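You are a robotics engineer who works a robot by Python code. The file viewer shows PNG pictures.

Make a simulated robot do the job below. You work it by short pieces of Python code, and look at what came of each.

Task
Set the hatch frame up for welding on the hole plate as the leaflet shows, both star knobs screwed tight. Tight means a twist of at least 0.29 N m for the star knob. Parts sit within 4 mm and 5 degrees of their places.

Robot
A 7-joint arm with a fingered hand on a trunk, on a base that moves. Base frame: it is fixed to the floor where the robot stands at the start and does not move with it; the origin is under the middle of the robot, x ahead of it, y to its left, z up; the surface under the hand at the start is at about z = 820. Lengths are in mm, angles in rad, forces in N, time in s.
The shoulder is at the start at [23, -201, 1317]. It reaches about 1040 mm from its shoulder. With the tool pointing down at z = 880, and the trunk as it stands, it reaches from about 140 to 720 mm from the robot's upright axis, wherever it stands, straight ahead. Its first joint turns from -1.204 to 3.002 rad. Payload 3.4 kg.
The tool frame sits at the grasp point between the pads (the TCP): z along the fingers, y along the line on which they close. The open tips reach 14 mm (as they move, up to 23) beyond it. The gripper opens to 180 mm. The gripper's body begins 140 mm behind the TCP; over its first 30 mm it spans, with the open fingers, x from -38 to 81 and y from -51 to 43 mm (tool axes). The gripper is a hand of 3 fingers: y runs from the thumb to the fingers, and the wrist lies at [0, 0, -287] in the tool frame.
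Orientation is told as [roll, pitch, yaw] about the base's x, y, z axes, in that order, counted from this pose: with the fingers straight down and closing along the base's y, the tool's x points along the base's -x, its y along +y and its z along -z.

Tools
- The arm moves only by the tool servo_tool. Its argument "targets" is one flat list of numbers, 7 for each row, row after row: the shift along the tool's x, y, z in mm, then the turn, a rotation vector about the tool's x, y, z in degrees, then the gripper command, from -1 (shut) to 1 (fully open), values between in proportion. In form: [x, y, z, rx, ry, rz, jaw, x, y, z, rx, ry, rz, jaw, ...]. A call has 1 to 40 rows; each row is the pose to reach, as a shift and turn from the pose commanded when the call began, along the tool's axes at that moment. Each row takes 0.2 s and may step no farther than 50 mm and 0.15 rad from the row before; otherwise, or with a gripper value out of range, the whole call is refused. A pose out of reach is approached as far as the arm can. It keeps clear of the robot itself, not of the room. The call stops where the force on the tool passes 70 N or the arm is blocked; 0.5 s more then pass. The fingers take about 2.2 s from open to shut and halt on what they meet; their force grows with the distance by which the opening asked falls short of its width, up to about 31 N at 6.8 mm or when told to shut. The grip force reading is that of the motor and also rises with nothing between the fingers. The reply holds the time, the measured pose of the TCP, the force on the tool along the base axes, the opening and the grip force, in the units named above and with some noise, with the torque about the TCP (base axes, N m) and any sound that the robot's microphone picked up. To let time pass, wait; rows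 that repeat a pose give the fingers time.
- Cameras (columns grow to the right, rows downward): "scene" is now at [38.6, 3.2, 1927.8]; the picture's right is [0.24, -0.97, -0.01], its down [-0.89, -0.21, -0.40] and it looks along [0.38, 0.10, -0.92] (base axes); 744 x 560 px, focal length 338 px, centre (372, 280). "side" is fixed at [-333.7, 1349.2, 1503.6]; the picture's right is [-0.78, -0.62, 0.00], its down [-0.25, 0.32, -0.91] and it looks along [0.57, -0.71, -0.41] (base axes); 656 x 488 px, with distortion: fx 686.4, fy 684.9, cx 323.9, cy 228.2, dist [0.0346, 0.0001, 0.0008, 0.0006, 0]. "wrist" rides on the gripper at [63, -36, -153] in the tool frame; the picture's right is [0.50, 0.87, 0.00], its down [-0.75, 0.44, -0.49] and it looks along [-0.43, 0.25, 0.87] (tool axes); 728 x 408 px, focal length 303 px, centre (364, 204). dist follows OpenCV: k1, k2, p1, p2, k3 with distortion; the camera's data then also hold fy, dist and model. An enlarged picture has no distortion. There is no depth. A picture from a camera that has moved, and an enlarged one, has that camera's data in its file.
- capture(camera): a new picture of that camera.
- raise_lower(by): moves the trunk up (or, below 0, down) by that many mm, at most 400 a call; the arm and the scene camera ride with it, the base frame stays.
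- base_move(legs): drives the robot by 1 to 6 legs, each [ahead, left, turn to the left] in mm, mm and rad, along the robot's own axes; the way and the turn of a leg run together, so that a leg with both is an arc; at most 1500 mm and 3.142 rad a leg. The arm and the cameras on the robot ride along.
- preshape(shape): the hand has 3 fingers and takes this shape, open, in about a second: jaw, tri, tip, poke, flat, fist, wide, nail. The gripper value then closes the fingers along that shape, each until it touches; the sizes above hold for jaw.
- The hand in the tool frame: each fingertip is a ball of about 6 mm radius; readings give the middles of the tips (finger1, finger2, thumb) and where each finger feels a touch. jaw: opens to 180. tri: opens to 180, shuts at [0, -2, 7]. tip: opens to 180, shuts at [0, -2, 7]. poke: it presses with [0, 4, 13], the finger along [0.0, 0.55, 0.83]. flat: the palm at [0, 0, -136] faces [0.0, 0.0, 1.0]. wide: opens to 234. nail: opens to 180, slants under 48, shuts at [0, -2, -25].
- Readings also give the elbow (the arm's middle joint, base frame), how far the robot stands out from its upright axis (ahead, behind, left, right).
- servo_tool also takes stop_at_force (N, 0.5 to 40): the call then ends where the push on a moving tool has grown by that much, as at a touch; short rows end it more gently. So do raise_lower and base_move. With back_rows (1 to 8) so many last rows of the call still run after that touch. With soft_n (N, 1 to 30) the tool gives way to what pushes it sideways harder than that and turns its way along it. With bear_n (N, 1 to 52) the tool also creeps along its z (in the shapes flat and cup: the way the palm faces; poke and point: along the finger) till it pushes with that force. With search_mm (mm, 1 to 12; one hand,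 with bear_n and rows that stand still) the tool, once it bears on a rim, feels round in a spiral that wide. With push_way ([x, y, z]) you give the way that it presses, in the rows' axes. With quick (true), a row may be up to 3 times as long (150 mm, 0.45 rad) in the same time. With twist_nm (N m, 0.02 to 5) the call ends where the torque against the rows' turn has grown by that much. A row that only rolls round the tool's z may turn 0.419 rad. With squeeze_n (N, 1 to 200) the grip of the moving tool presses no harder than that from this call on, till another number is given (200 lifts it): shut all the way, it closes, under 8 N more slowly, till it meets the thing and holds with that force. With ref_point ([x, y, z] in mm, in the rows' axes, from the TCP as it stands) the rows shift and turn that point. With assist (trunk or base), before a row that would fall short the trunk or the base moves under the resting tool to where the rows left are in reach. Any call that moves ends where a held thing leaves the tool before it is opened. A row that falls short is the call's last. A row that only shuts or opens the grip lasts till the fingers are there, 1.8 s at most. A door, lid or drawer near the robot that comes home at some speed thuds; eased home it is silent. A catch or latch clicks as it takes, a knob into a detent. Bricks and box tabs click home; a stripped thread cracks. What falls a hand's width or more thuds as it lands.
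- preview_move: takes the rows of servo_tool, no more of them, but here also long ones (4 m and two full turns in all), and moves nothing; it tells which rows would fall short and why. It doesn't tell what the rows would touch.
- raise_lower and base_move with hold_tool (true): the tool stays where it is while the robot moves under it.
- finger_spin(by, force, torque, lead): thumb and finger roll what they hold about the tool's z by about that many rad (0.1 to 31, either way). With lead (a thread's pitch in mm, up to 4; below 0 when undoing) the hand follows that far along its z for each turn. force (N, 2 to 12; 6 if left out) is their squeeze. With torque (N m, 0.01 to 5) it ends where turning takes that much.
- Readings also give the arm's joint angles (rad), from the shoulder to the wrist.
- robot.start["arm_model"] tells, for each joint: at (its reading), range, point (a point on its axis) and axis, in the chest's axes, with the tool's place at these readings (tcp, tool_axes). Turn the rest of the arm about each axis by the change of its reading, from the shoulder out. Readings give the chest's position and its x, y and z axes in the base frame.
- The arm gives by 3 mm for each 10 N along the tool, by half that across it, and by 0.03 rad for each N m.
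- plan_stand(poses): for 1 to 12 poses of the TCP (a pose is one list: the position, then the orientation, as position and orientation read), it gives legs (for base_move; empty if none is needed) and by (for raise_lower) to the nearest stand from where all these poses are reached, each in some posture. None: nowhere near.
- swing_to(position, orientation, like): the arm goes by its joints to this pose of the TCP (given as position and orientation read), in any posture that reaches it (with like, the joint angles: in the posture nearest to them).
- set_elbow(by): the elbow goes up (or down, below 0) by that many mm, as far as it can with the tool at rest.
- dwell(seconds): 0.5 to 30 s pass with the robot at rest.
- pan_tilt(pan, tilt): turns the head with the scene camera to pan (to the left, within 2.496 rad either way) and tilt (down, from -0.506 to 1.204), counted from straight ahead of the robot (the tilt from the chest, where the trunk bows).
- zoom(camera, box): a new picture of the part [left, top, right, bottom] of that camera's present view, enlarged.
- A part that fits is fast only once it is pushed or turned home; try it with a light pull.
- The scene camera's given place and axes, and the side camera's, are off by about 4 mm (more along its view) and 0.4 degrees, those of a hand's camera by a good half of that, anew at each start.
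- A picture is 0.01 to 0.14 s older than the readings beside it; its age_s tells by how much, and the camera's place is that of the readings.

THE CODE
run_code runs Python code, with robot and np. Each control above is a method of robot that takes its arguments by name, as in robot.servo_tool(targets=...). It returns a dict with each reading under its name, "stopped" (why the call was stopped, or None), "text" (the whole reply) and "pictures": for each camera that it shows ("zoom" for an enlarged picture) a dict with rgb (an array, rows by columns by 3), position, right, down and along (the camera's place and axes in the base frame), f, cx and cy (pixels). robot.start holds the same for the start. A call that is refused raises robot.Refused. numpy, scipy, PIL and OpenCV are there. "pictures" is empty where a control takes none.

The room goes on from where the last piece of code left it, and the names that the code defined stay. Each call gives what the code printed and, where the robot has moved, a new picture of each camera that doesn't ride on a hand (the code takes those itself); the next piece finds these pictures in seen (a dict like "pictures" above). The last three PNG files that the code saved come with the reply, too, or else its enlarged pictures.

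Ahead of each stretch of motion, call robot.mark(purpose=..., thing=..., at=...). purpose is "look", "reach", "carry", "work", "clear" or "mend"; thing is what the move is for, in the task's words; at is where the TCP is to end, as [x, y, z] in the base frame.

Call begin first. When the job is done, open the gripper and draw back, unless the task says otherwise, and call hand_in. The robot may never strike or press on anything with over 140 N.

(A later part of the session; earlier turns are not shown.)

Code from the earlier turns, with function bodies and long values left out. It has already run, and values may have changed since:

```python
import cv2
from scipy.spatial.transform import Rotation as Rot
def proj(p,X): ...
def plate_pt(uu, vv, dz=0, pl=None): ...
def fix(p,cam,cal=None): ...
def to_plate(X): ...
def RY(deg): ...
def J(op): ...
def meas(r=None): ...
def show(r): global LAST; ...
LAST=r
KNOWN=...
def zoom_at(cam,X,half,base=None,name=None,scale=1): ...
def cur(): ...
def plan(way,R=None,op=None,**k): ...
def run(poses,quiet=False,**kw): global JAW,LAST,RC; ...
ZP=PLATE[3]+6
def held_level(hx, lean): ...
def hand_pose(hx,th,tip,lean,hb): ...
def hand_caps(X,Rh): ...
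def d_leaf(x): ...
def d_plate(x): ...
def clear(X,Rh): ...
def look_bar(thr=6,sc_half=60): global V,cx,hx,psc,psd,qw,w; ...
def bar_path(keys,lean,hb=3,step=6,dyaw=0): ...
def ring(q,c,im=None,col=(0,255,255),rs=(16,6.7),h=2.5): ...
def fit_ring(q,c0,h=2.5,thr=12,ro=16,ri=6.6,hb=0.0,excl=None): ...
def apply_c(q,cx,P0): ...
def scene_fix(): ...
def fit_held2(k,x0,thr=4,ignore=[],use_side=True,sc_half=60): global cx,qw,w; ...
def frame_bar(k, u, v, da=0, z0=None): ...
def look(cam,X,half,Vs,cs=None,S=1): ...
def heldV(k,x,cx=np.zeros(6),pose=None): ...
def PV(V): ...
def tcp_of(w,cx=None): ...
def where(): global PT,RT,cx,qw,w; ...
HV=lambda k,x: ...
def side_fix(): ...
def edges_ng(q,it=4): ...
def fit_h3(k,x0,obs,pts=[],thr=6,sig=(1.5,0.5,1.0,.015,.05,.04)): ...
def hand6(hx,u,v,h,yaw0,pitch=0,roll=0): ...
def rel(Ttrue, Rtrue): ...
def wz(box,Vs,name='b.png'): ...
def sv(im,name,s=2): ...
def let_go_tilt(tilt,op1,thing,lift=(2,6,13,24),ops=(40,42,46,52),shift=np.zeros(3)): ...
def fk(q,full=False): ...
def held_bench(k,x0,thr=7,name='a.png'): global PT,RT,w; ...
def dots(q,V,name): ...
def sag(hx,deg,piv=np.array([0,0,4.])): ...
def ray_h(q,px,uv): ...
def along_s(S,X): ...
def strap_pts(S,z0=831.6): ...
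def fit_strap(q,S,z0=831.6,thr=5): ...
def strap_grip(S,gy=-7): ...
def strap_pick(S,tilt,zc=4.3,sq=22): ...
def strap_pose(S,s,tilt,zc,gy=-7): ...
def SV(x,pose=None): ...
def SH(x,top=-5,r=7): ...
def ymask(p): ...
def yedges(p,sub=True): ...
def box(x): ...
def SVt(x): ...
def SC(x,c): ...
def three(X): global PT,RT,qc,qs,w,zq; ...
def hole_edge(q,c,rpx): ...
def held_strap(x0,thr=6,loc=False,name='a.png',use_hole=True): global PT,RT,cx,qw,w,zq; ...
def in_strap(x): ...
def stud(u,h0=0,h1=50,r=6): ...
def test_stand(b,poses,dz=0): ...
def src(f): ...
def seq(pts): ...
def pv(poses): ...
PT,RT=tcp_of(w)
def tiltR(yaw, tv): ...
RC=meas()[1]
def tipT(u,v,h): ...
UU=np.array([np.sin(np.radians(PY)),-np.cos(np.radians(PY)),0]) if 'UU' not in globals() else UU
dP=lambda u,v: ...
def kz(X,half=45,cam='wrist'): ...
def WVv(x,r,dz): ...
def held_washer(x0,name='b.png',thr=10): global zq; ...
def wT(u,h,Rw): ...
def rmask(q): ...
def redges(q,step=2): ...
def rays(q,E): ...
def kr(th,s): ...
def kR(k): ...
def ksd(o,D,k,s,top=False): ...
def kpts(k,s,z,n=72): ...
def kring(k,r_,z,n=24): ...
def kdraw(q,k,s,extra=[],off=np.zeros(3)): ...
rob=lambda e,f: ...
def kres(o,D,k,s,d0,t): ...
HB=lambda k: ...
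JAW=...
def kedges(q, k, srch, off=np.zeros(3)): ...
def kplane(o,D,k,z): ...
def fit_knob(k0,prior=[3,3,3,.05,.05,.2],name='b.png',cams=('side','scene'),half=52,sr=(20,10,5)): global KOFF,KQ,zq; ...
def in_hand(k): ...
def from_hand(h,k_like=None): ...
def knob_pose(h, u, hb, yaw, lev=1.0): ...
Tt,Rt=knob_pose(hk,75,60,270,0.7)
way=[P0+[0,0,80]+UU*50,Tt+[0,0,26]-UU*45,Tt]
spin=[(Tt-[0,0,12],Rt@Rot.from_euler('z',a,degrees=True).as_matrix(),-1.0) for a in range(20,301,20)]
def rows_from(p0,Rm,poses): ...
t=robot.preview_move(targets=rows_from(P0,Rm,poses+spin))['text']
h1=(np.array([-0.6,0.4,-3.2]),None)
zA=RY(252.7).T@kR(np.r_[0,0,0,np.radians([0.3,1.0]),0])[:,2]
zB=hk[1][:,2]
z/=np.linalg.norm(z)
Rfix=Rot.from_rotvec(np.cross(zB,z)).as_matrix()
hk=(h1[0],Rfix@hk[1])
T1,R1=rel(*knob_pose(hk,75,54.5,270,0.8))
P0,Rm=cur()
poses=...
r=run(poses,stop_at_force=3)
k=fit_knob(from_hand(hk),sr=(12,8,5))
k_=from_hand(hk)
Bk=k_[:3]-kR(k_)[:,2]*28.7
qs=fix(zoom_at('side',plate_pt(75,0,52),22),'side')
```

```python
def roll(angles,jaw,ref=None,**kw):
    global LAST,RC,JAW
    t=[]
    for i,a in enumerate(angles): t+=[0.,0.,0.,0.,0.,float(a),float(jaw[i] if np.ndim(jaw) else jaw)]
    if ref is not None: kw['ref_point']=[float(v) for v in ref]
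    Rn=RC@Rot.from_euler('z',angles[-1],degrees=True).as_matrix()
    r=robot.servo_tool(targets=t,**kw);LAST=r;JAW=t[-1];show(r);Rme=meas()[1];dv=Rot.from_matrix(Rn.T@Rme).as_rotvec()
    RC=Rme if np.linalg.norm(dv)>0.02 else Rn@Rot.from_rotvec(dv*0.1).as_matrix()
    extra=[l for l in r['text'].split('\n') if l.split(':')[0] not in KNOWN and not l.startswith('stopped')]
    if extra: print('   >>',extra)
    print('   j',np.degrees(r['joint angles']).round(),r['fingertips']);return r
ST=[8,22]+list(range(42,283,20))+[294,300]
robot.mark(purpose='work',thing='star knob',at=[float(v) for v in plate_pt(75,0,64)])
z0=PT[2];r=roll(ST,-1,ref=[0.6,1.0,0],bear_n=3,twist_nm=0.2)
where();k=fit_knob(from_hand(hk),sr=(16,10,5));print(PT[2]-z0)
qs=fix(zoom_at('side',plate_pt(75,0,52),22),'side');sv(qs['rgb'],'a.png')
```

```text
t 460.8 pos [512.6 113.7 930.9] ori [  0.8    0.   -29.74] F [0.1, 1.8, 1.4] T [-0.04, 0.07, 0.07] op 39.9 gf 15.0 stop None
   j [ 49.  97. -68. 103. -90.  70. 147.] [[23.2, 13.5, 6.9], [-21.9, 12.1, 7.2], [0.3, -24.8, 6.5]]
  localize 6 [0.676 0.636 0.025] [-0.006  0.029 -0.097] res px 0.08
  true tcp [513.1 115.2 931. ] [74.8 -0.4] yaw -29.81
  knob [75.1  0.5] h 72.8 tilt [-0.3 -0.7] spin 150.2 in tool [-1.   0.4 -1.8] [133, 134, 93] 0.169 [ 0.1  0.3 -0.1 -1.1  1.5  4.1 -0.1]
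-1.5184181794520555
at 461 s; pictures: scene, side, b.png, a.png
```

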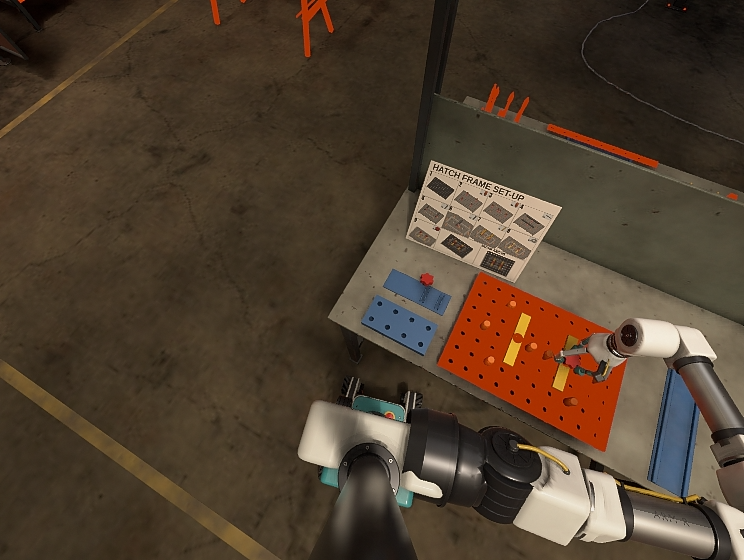

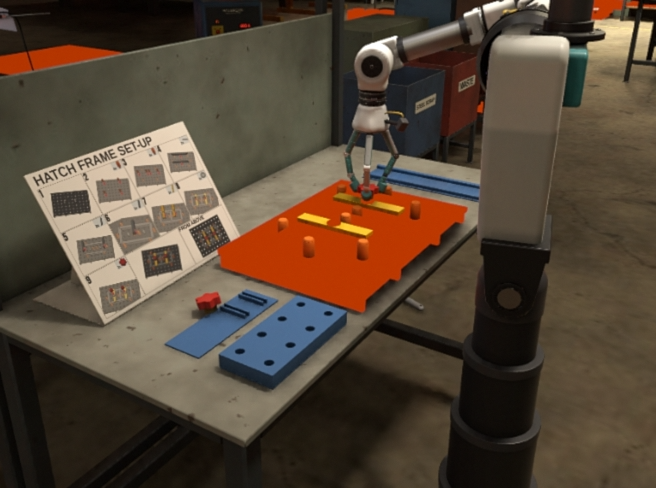

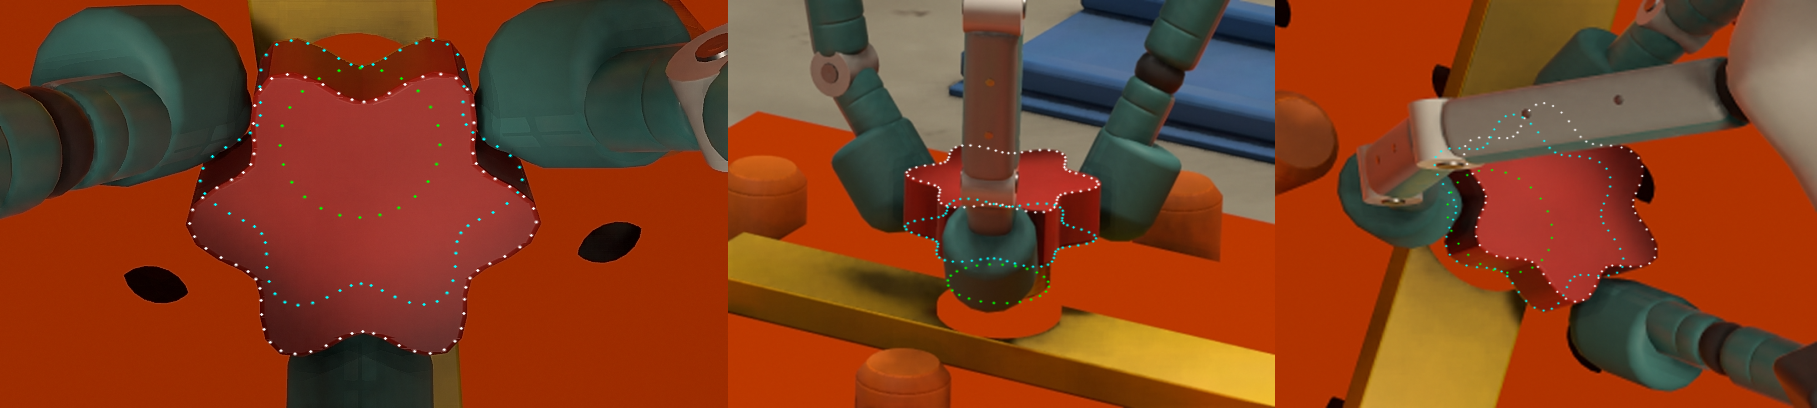

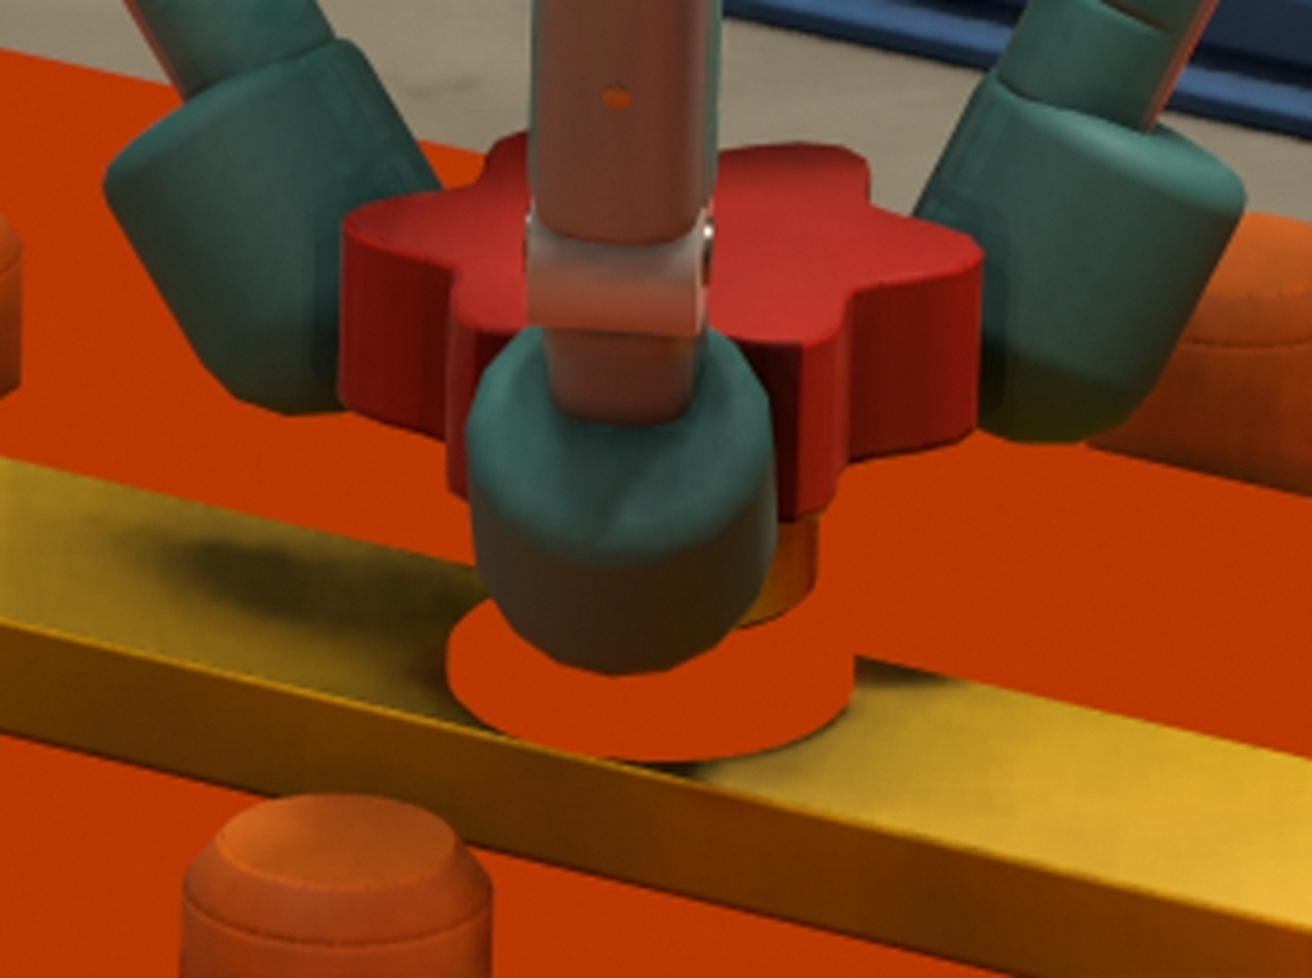

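```python
BK=[-10,-30]+list(range(-53,-284,-23))+[-295,-300]
def regrip(back=300,sq=15,ref=[0.6,1.0,0]):
    a=[x*back/300 for x in BK] if back>200 else list(-np.interp(np.linspace(0,1,int(back/20)+3)[1:],[0,.15,.85,1],[0,.08*back,.92*back,back]))
    r=roll([0]+a+[a[-1]]*3,[J(58)]*(len(a)+1)+[-1.0]*3,ref=ref,squeeze_n=sq);return r
def stroke(tw=0.2,ref=[0.6,1.0,0]):
    return roll(ST,-1,ref=ref,bear_n=2.5,twist_nm=tw)
hk=in_hand(k)
for i in range(2):
    r=regrip()
    if r['stopped'] or not(r.get('touch') and all(r['touch'])) or r['opening']>43: print('check');break
    r=stroke()
    where();k=fit_knob(from_hand(hk),sr=(16,10,5));hk=in_hand(k)
    if r['stopped']: break
qs=fix(zoom_at('side',plate_pt(75,0,52),22),'side');sv(qs['rgb'],'a.png')
```

```text
t 467.6 pos [511.2 115.7 930.2] ori [  0.29   0.92 -89.73] F [-2.0, -0.4, 0.0] T [0.01, -0.02, -0.04] op 41.1 gf 15.0 stop None
   j [  50.   97.  -69.  103.  -90.   70. -153.] [[22.8, 12.8, 6.9], [-23.5, 13.0, 6.8], [-0.6, -24.8, 6.1]]
t 471.7 pos [512.9 114.4 927.8] ori [  0.86   0.29 -29.97] F [-1.9, -1.5, 1.4] T [-0.01, 0.04, 0.05] op 41.3 gf 14.8 stop None
   j [ 40.  97. -60. 103. -89.  68. 147.] [[22.8, 12.5, 7.4], [-23.1, 11.5, 6.9], [-0.6, -24.8, 6.1]]
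  localize 7 [-0.257  2.025  0.003] [0.025 0.043 0.053] res px 0.07
  true tcp [512.6 115.2 928.1] [74.7 -0.9] yaw -30.02
  knob [74.8  0.3] h 72.1 tilt [-0.1 -0.8] spin 149.3 in tool [-1.   0.7 -4. ] [140, 130, 90] 0.179 [ 1.1 -1.5 -0.2 -0.6  1.1  3.3 -0.1]
t 477.7 pos [511.4 115.9 927.6] ori [  0.46   0.97 -89.73] F [-1.4, 0.2, -1.1] T [0.0, -0.06, 0.03] op 41.2 gf 15.8 stop None
   j [  43.   97.  -63.  103.  -89.   68. -153.] [[22.8, 12.5, 7.4], [-22.5, 13.6, 7.6], [0.4, -24.7, 6.2]]
t 481.8 pos [512.4 114.7 924.4] ori [  0.74   0.23 -29.97] F [-1.2, -1.5, 3.3] T [0.0, 0.01, 0.07] op 40.9 gf 14.9 stop None
   j [ 34.  97. -55. 103. -88.  67. 147.] [[22.8, 12.5, 7.4], [-21.5, 13.1, 7.4], [-0.2, -25.8, 6.8]]
  localize 6 [0.707 2.298 1.032] [0.01  0.011 0.103] res px 0.1
  true tcp [513.1 115.4 924.3] [74.5 -0.5] yaw -29.86
  knob [75.   0.1] h 70.5 tilt [-0.3 -0.8] spin 149.9 in tool [-0.8  0.  -6.2] [147, 129, 95] 0.166 [ 1.1 -1.7 -0.4 -0.4  0.6  2.5 -0. ]
at 482 s; pictures: scene, side, b.png, a.png
```

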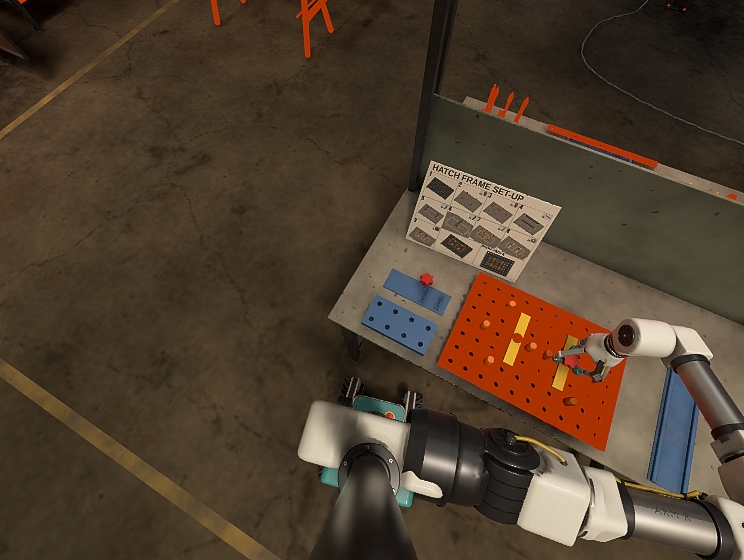

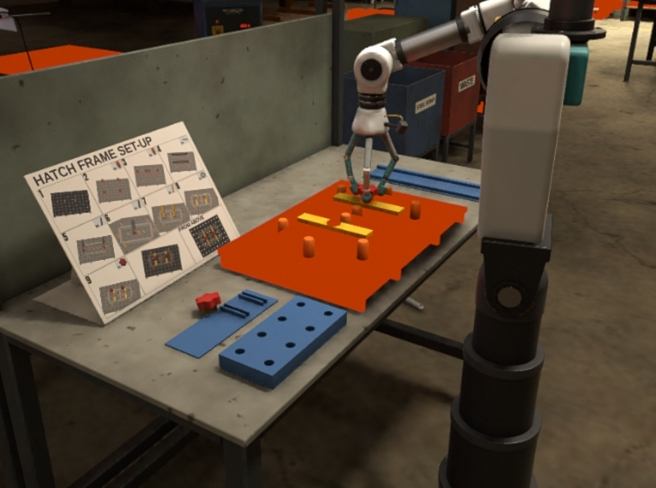

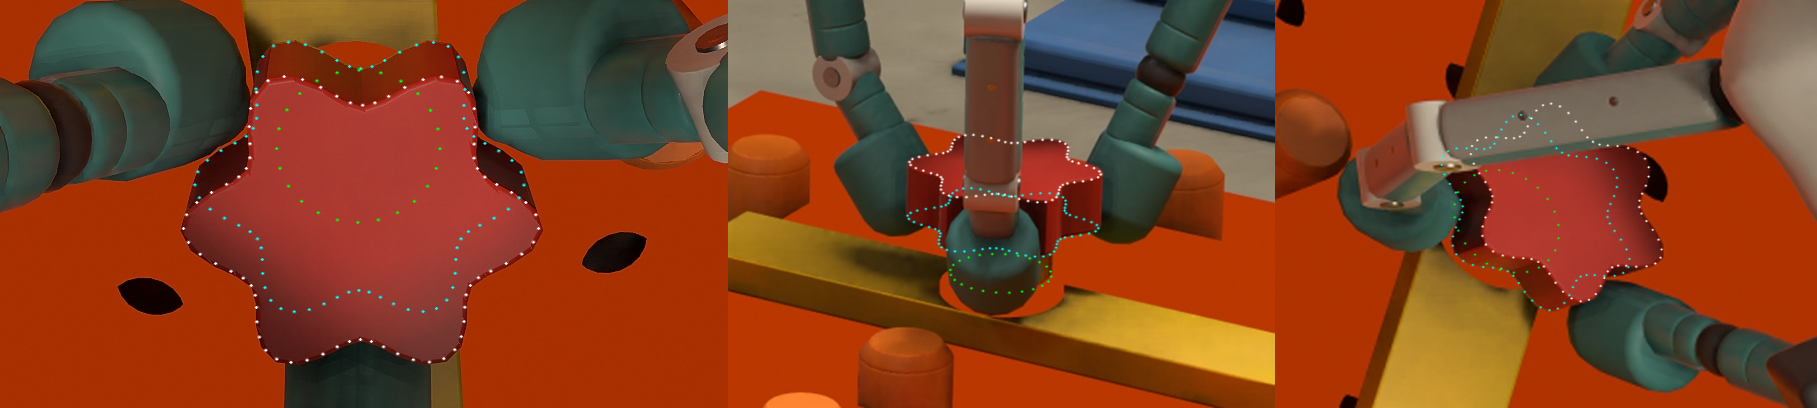

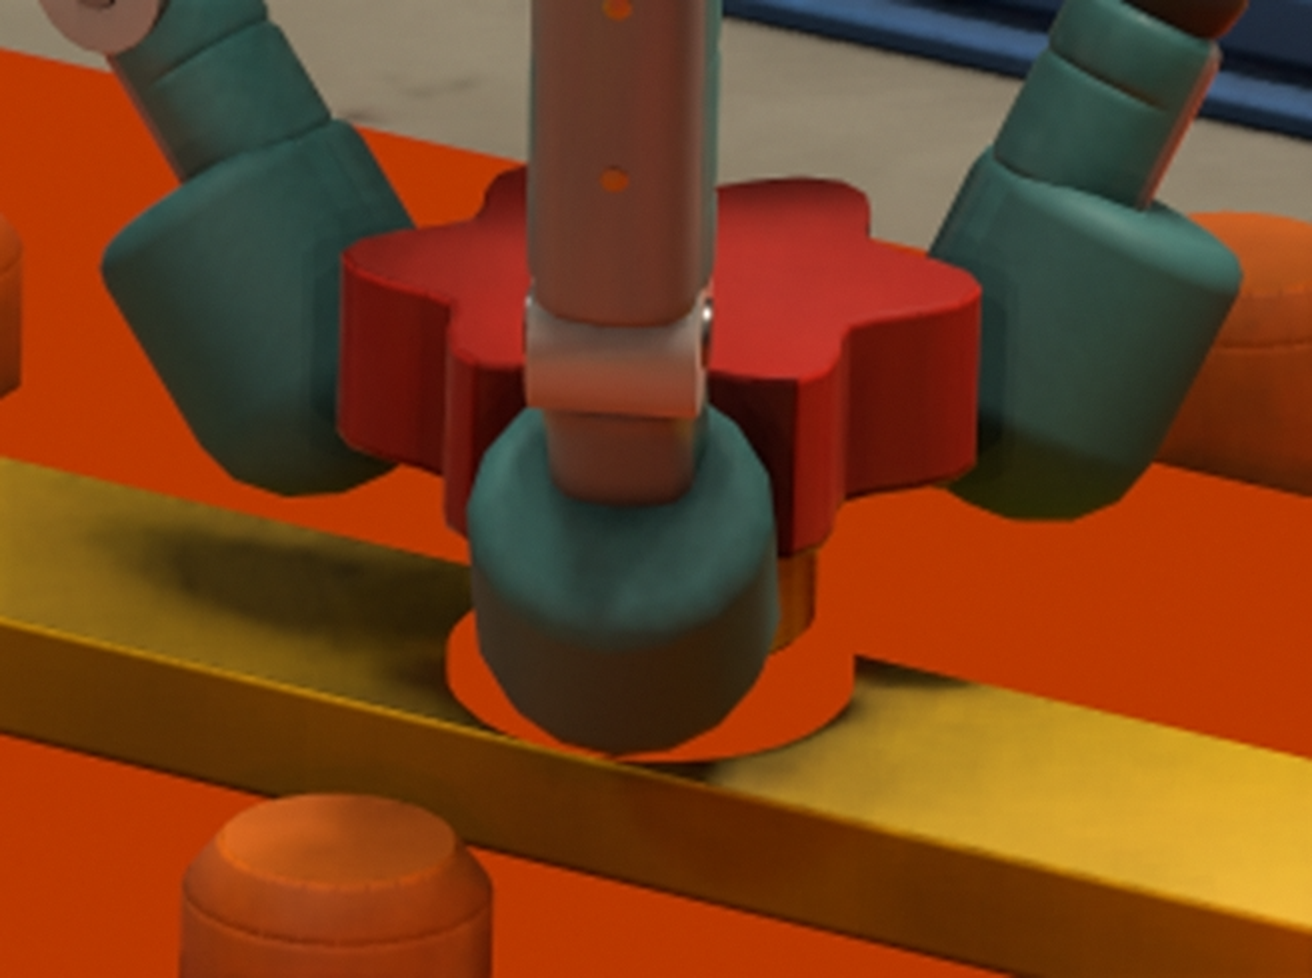

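```python
def roll(angles,jaw,ref=None,sh=None,**kw):
    global LAST,RC,JAW
    t=[]
    for i,a in enumerate(angles): t+=[float(v) for v in (sh[i] if sh is not None else (0,0,0))]+[0.,0.,float(a),float(jaw[i] if np.ndim(jaw) else jaw)]
    if ref is not None: kw['ref_point']=[float(v) for v in ref]
    Rn=RC@Rot.from_euler('z',angles[-1],degrees=True).as_matrix()
    r=robot.servo_tool(targets=t,**kw);LAST=r;JAW=t[-1];show(r);Rme=meas()[1];dv=Rot.from_matrix(Rn.T@Rme).as_rotvec()
    RC=Rme if np.linalg.norm(dv)>0.02 else Rn@Rot.from_rotvec(dv*0.1).as_matrix()
    extra=[l for l in r['text'].split('\n') if l.split(':')[0] not in KNOWN and not l.startswith('stopped')]
    if extra: print('   >>',extra)
    print('   j',np.degrees(r['joint angles']).round(),r['fingertips']);return r
BK=[-8,-28]+list(range(-51,-282,-23))+[-294,-300]
def regrip(up,back=300,sq=15,ref=[0.6,1.0,0]):
    a=[x*back/300 for x in BK] if back>200 else [-8]+list(-np.linspace(8,back-5,int(np.ceil((back-13)/22))+1)[1:])+[-back]
    n=len(a);return roll([0]+a+[a[-1]]*2,[J(58)]*(n+1)+[-1.0]*2,ref=ref,sh=[(0,0,0)]+[(0,0,-up)]*(n+2),squeeze_n=sq)
for i in range(2):
    r=regrip(up=(-1.5-hk[0][2])+1.6)
    if r['stopped'] or not(r.get('touch') and all(r['touch'])) or r['opening']>43: print('check');break
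    r=stroke()
    where();k0=from_hand(hk);k0[2]=k[2]-1.46;k=fit_knob(k0,sr=(16,10,5));hk=in_hand(k)
    if r['stopped']: break
qs=fix(zoom_at('side',plate_pt(75,0,52),22),'side');sv(qs['rgb'],'a.png');print(LAST['elbow'])
```

```text
t 488.0 pos [512.4 115.5 929. ] ori [  0.17   0.86 -89.73] F [-0.8, 0.3, 0.5] T [0.0, 0.0, 0.02] op 40.2 gf 14.9 stop None
   j [  34.   98.  -55.  103.  -88.   68. -153.] [[22.8, 12.5, 7.4], [-21.5, 13.1, 7.4], [-0.2, -25.8, 6.8]]
t 492.1 pos [511.4 114.4 927.9] ori [  0.8    0.29 -29.51] F [-2.5, 0.3, 2.3] T [-0.04, 0.09, 0.01] op 40.2 gf 15.0 stop None
   j [ 26.  98. -48. 103. -87.  66. 147.] [[22.8, 12.5, 7.4], [-21.5, 13.1, 7.4], [-0.2, -25.8, 6.8]]
  localize 7 [ 0.604  0.547 -0.282] [0.001 0.043 0.013] res px 0.1
  true tcp [513.2 115.5 927.7] [74.5 -0.4] yaw -29.43
  knob [75.   0.7] h 68.2 tilt [-0.  -0.8] spin 150.6 in tool [-1.2  0.2 -0.5] [130, 137, 90] 0.192 [ 1.3 -1.1 -1.2 -0.3  1.1  2.5 -0.2]
t 498.7 pos [513.  115.2 927.6] ori [  0.52   0.92 -89.73] F [1.7, -0.3, -0.1] T [0.0, -0.07, -0.01] op 41.4 gf 14.4 stop None
   j [  28.   98.  -50.  103.  -87.   66. -153.] [[22.8, 12.5, 7.4], [-21.5, 13.1, 7.4], [0.1, -24.6, 5.2]]
t 502.7 pos [511.8 115.  924.5] ori [  0.92  -0.23 -19.54] F [-0.6, 0.9, 1.3] T [0.0, 0.0, 0.17] op 41.8 gf 14.5 stop stopped in row 17: the torque grew by the amount asked; the commanded pose is now the measured one
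   j [ 21.  99. -45. 103. -87.  64. 137.] [[22.8, 12.5, 7.4], [-21.5, 13.1, 7.4], [0.1, -24.6, 5.2]]
  localize 6 [ 1.675 -0.535 -0.509] [ 0.002  0.029 -0.421] res px 0.11
  true tcp [513.2 115.7 925.2] [74.3 -0.3] yaw -19.82
  knob [74.9  0.3] h 67.9 tilt [-0.5 -0.8] spin 161.4 in tool [-0.8 -0.3 -2.7] [132, 131, 70] 0.186 [ 1.  -1.5 -0.1 -0.4  0.7  2.6 -0.2]
[234.8, -63.3, 1364.4]
at 503 s; pictures: scene, side, b.png, a.png
```

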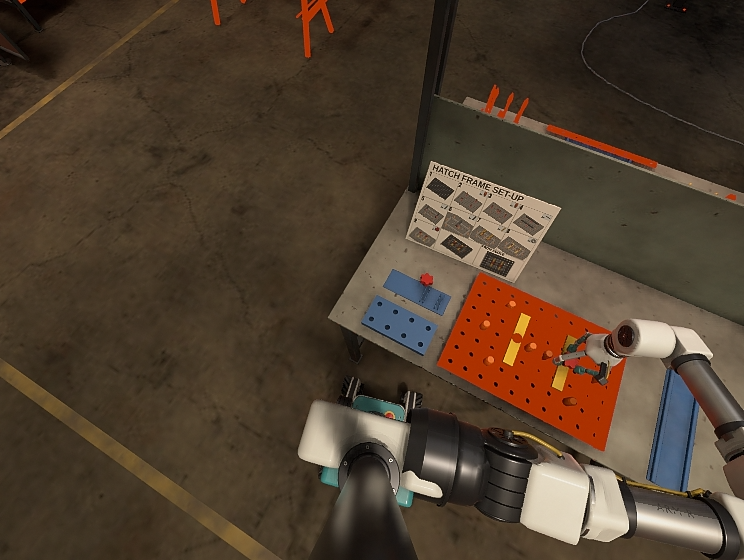

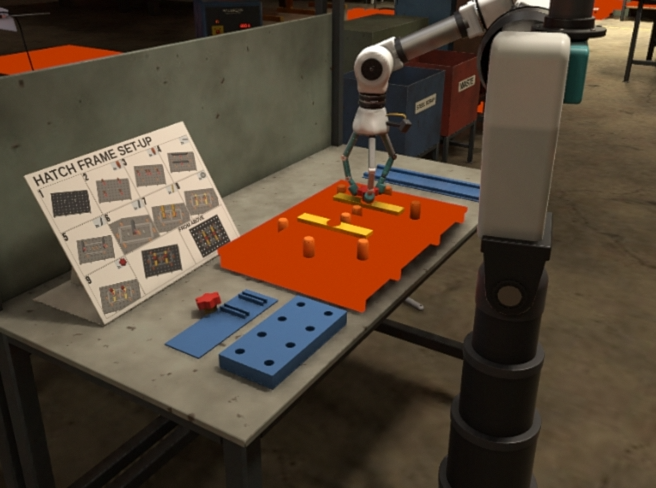

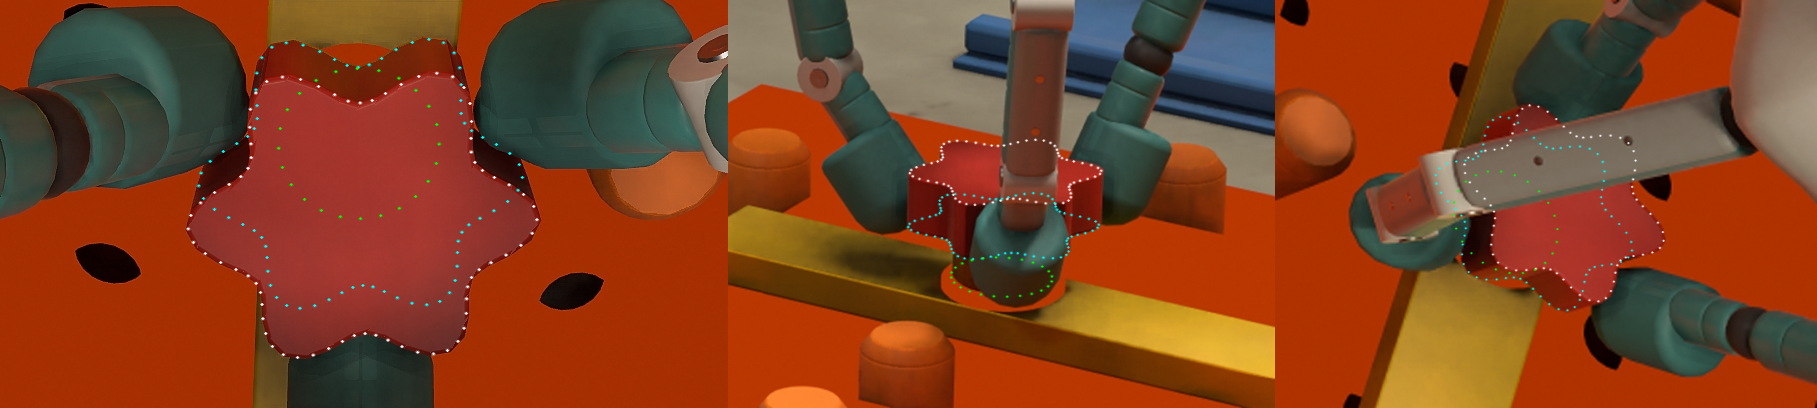

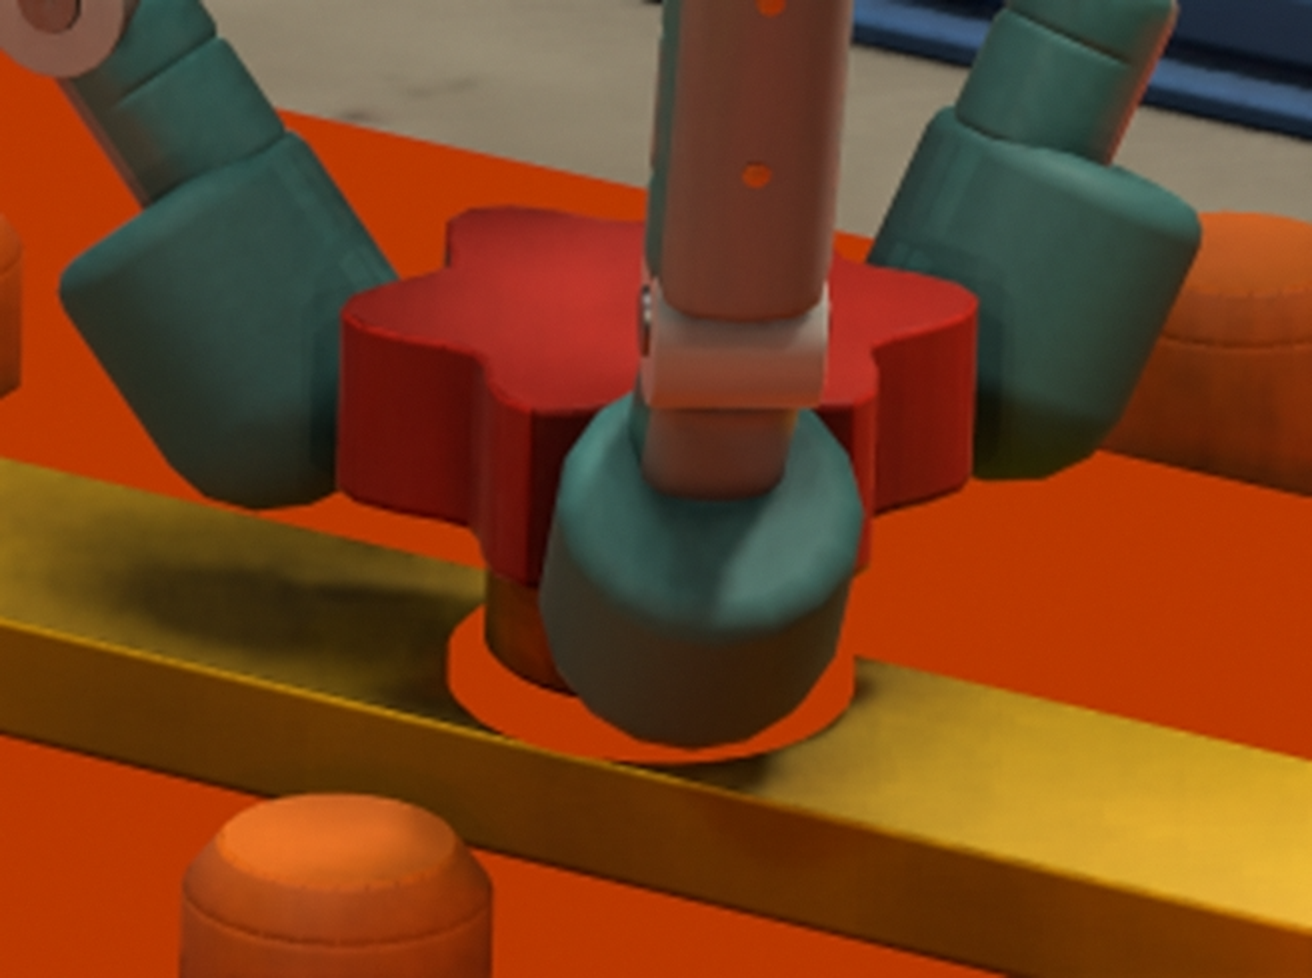

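```python
print(LAST['text'])
qs=fix(zoom_at('side',plate_pt(75,0,42),12),'side');print(qs['rgb'].shape,qs['f'])
im=qs['rgb'].copy();sv(im,'a.png')
kw_=np.r_[plate_pt(75.9,-0.3,37.5),0,0,0]
for V,col in ((kring(kw_,16,0,60),(255,255,255)),(kring(kw_,16,-2.5,60),(0,255,255)),(kring(np.r_[plate_pt(75,0,37.5),0,0,0],13,0,60),(0,255,0))):
    for p_ in proj(qs,V): cv2.circle(im,(int((p_[0]-.5)*16),int((p_[1]-.5)*16)),12,col,-1,cv2.LINE_AA,4)
sv(im,'b.png')
```

```text
t: 502.7
position: [511.8, 115.0, 924.5]
orientation: [0.016, -0.004, -0.341]
contact_force: [-0.6, 0.9, 1.3]
wrist_torque: [0.0, 0.0, 0.17]
opening: 41.8
gripper_force: 14.5
shape: tip
fingertips: [[22.8, 12.5, 7.4], [-21.5, 13.1, 7.4], [0.1, -24.6, 5.2]]
touch: [[18.9, 11.3, 7.7], [-18.3, 10.7, 6.8], [0.6, -21.8, 5.4]]
joint angles: [0.368, 1.724, -0.782, 1.792, -1.51, 1.121, 2.391]
elbow: [234.8, -63.3, 1364.4]
joints allow a turn about the tool's z of: [0.524, -5.236]
trunk travel left (down, up): [-428.0, 114.0]
robot x, y, heading: [-0.6, 475.0, 0.355]
stands out: [424.0, 270.0, 263.0, 665.0]
chest position: [8.1, 468.3, 1321.4]
chest axes: [[0.9364, 0.3507, -0.0091], [-0.3507, 0.9365, 0.0062], [0.0107, -0.0026, 0.9999]]
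head pan, tilt: [0.239, 1.162]
stopped in row 17: the torque grew by the amount asked; the commanded pose is now the measured one
(489, 656, 3) 10330.2
at 503 s; pictures: a.png, b.png
```

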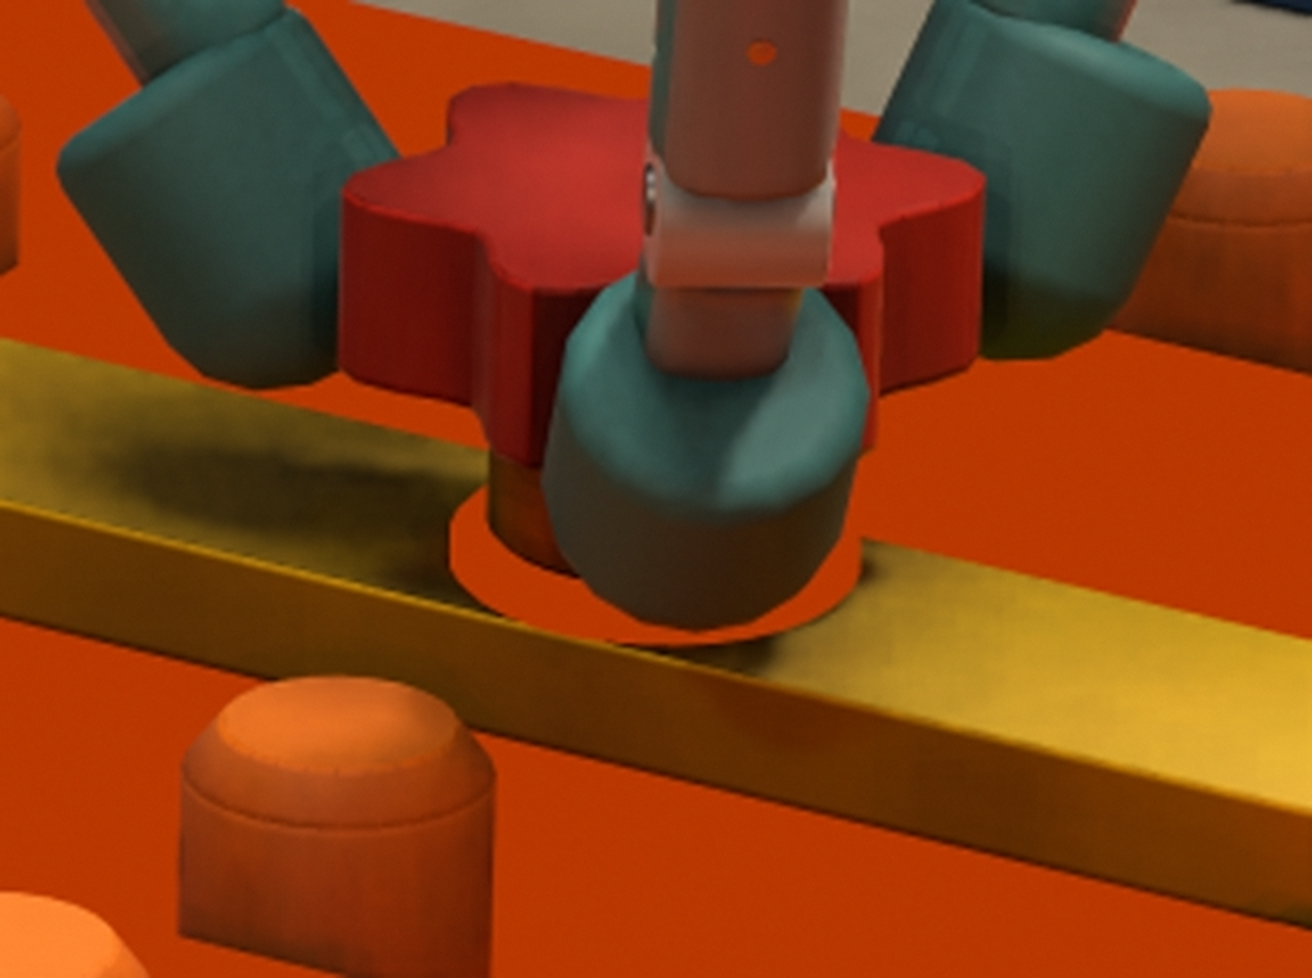

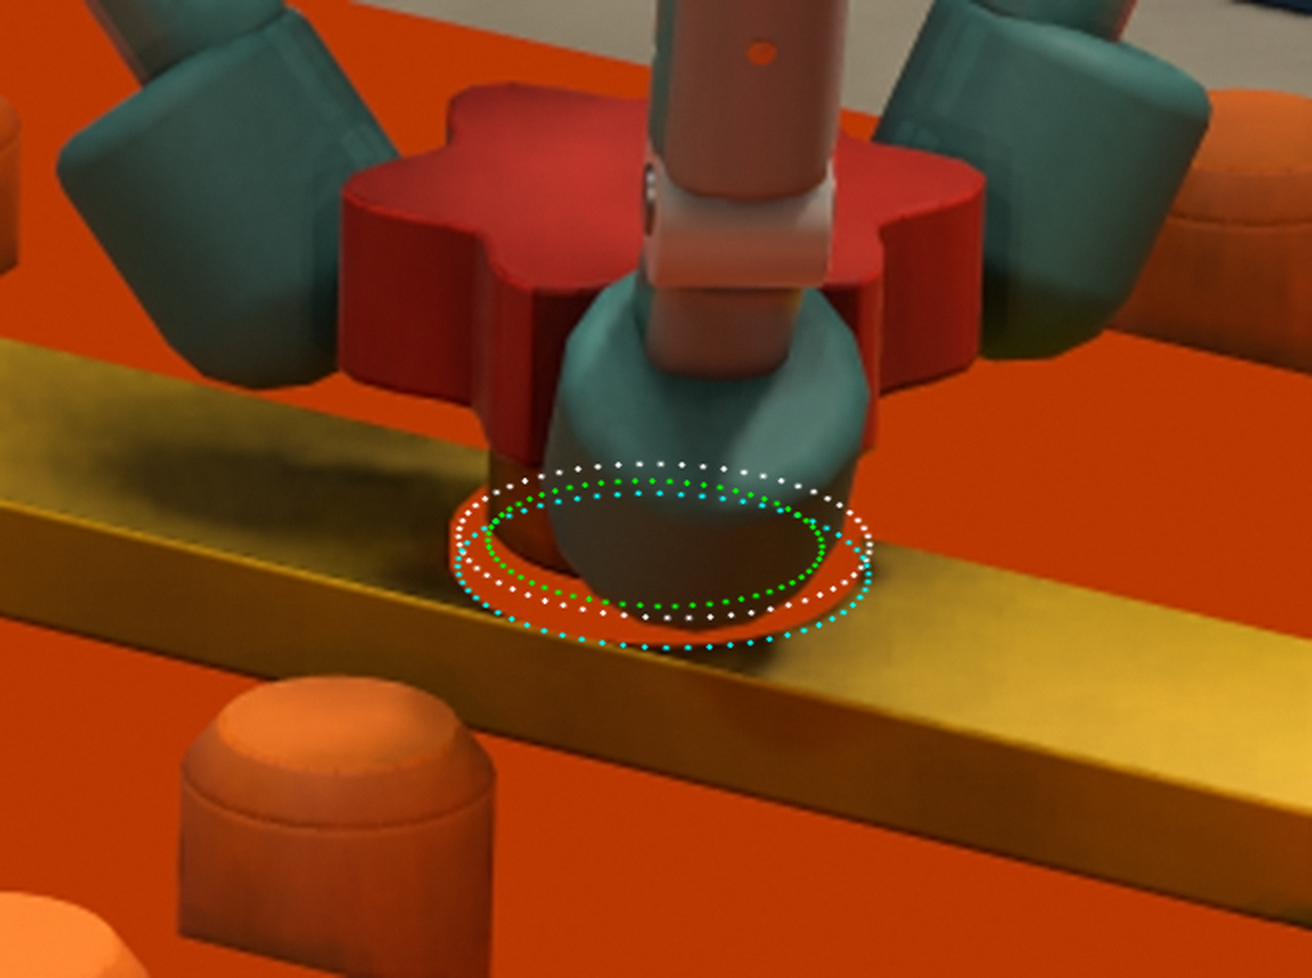

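```python
y0=LAST['orientation'][2]
r=roll([0,0]+list(np.arange(2,25,2.0))+[24,24],-1,ref=[0.6,1.0,0],twist_nm=0.24,squeeze_n=24)
print(np.degrees(y0-r['orientation'][2]),r.get('touch'))
where();k=fit_knob(from_hand(hk),sr=(16,10,5));hk=in_hand(k)
qs=fix(zoom_at('side',plate_pt(75,0,42),12),'side');sv(qs['rgb'],'a.png')
```

```text
t 504.8 pos [511.4 114.8 925.6] ori [  0.92   0.23 -25.32] F [0.4, 1.5, 0.1] T [0.02, 0.0, 0.35] op 42.3 gf 24.3 stop stopped in row 7: the torque grew by the amount asked; the commanded pose is now the measured one
   j [ 21.  99. -45. 102. -86.  64. 143.] [[22.2, 12.0, 7.2], [-20.8, 14.3, 7.3], [0.1, -24.6, 5.2]]
5.786873730821314 [[18.9, 11.0, 6.6], [-16.9, 11.8, 6.7], [0.7, -22.3, 5.8]]
  localize 6 [-0.301 -0.49   0.953] [ 0.011  0.003 -0.009] res px 0.11
  true tcp [513.7 114.9 924.8] [75.1  0.1] yaw -25.38
  knob [75.   0.3] h 67.5 tilt [-0.7 -1.2] spin 159.6 in tool [-0.1  0.2 -2.6] [130, 137, 73] 0.197 [ 0.8 -1.3 -0.3 -1.5  1.5  5.  -0. ]
at 505 s; pictures: scene, side, b.png, a.png
```

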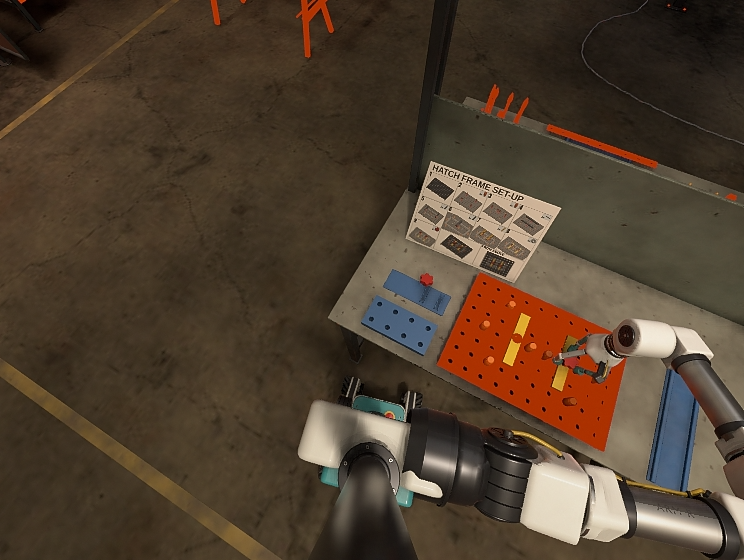

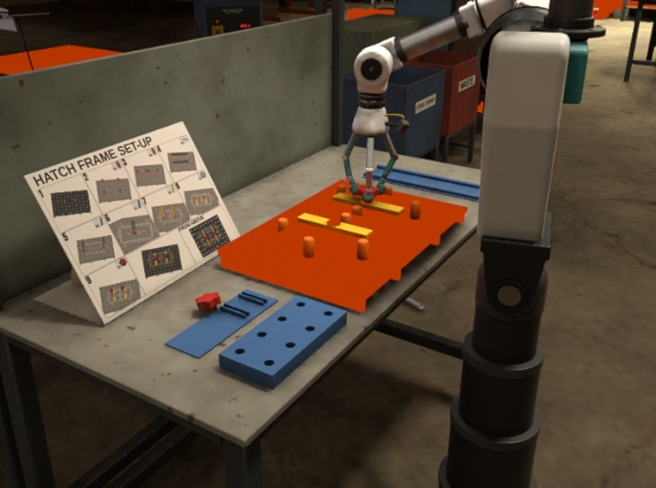

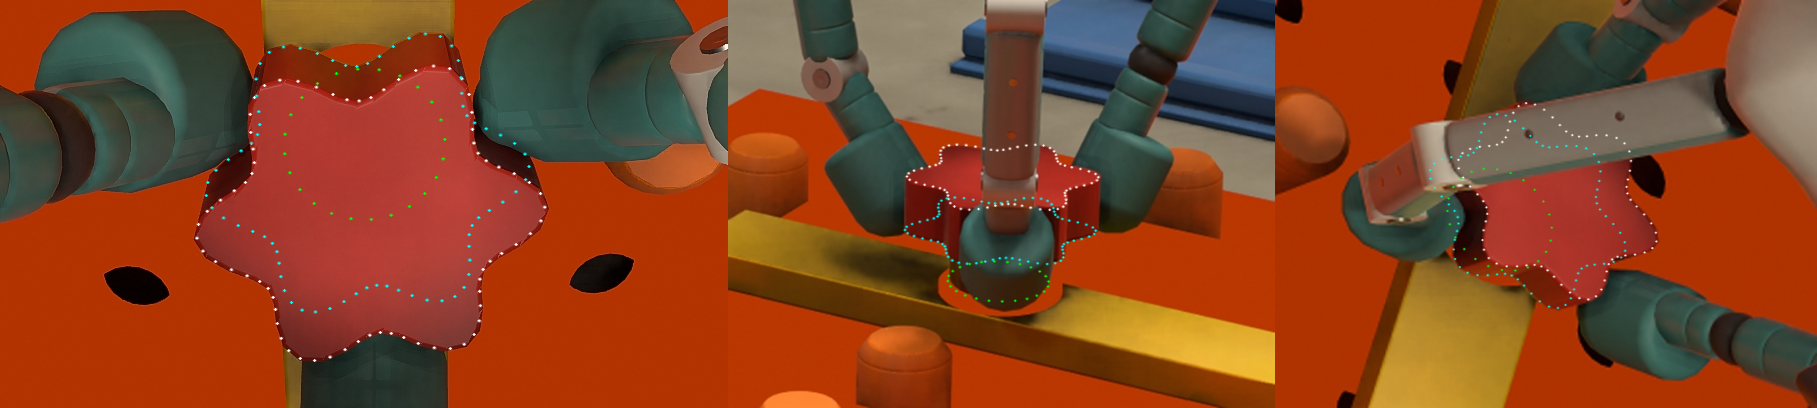

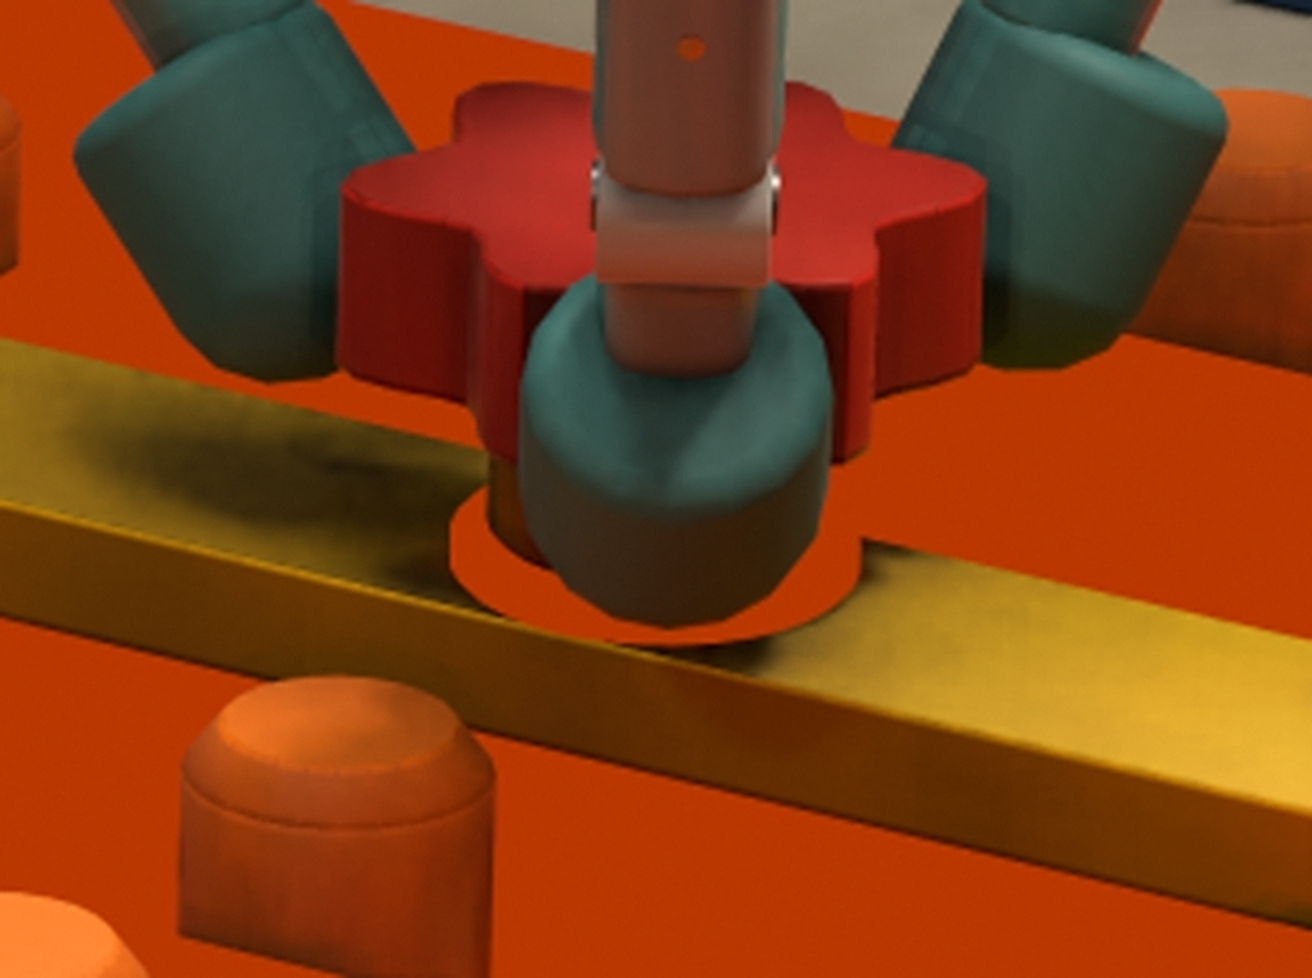

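```python
y0=LAST['orientation'][2]
r=roll(list(np.arange(1,13,1.0)),-1,ref=[0.6,1.0,0],twist_nm=0.13)
print(np.degrees(y0-r['orientation'][2]),r.get('touch'));print(r['text'])
where();k=fit_knob(from_hand(hk),sr=(16,10,5));hk=in_hand(k)
```

```text
t 506.2 pos [511.1 115.  925.6] ori [  0.92   0.11 -27.79] F [1.1, 0.0, 0.6] T [0.0, -0.02, 0.48] op 42.3 gf 24.0 stop stopped in row 4: the torque grew by the amount asked; the commanded pose is now the measured one
   j [ 21.  99. -45. 103. -86.  64. 145.] [[24.0, 12.8, 7.1], [-20.8, 14.3, 7.3], [0.1, -24.6, 5.2]]
2.463718519062539 [[19.9, 10.9, 5.5], [-19.3, 11.7, 6.9], [-0.2, -22.1, 5.7]]
t: 506.2
position: [511.1, 115.0, 925.6]
orientation: [0.016, 0.002, -0.485]
contact_force: [1.1, 0.0, 0.6]
wrist_torque: [0.0, -0.02, 0.48]
opening: 42.3
gripper_force: 24.0
shape: tip
fingertips: [[24.0, 12.8, 7.1], [-20.8, 14.3, 7.3], [0.1, -24.6, 5.2]]
touch: [[19.9, 10.9, 5.5], [-19.3, 11.7, 6.9], [-0.2, -22.1, 5.7]]
joint angles: [0.363, 1.726, -0.777, 1.789, -1.504, 1.122, 2.529]
elbow: [234.8, -63.3, 1364.4]
joints allow a turn about the tool's z of: [0.349, -5.411]
trunk travel left (down, up): [-428.0, 114.0]
robot x, y, heading: [-0.6, 475.0, 0.355]
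stands out: [423.0, 270.0, 263.0, 666.0]
chest position: [10.3, 467.0, 1321.7]
chest axes: [[0.9364, 0.3507, -0.0097], [-0.3506, 0.9365, 0.0067], [0.0114, -0.0028, 0.9999]]
head pan, tilt: [0.239, 1.162]
stopped in row 4: the torque grew by the amount asked; the commanded pose is now the measured one
  localize 7 [1.886 0.928 0.31 ] [ 0.01  -0.019 -0.021] res px 0.04
  true tcp [513.5 115.3 925. ] [74.7 -0. ] yaw -27.69
  knob [75.   0.6] h 67.2 tilt [-0.3 -0.9] spin 156.9 in tool [-0.6  0.2 -2.2] [129, 139, 79] 0.175 [ 1.8 -1.9 -0.9 -0.6  1.2  3.6 -0.1]
at 506 s; pictures: scene, side, b.png
```

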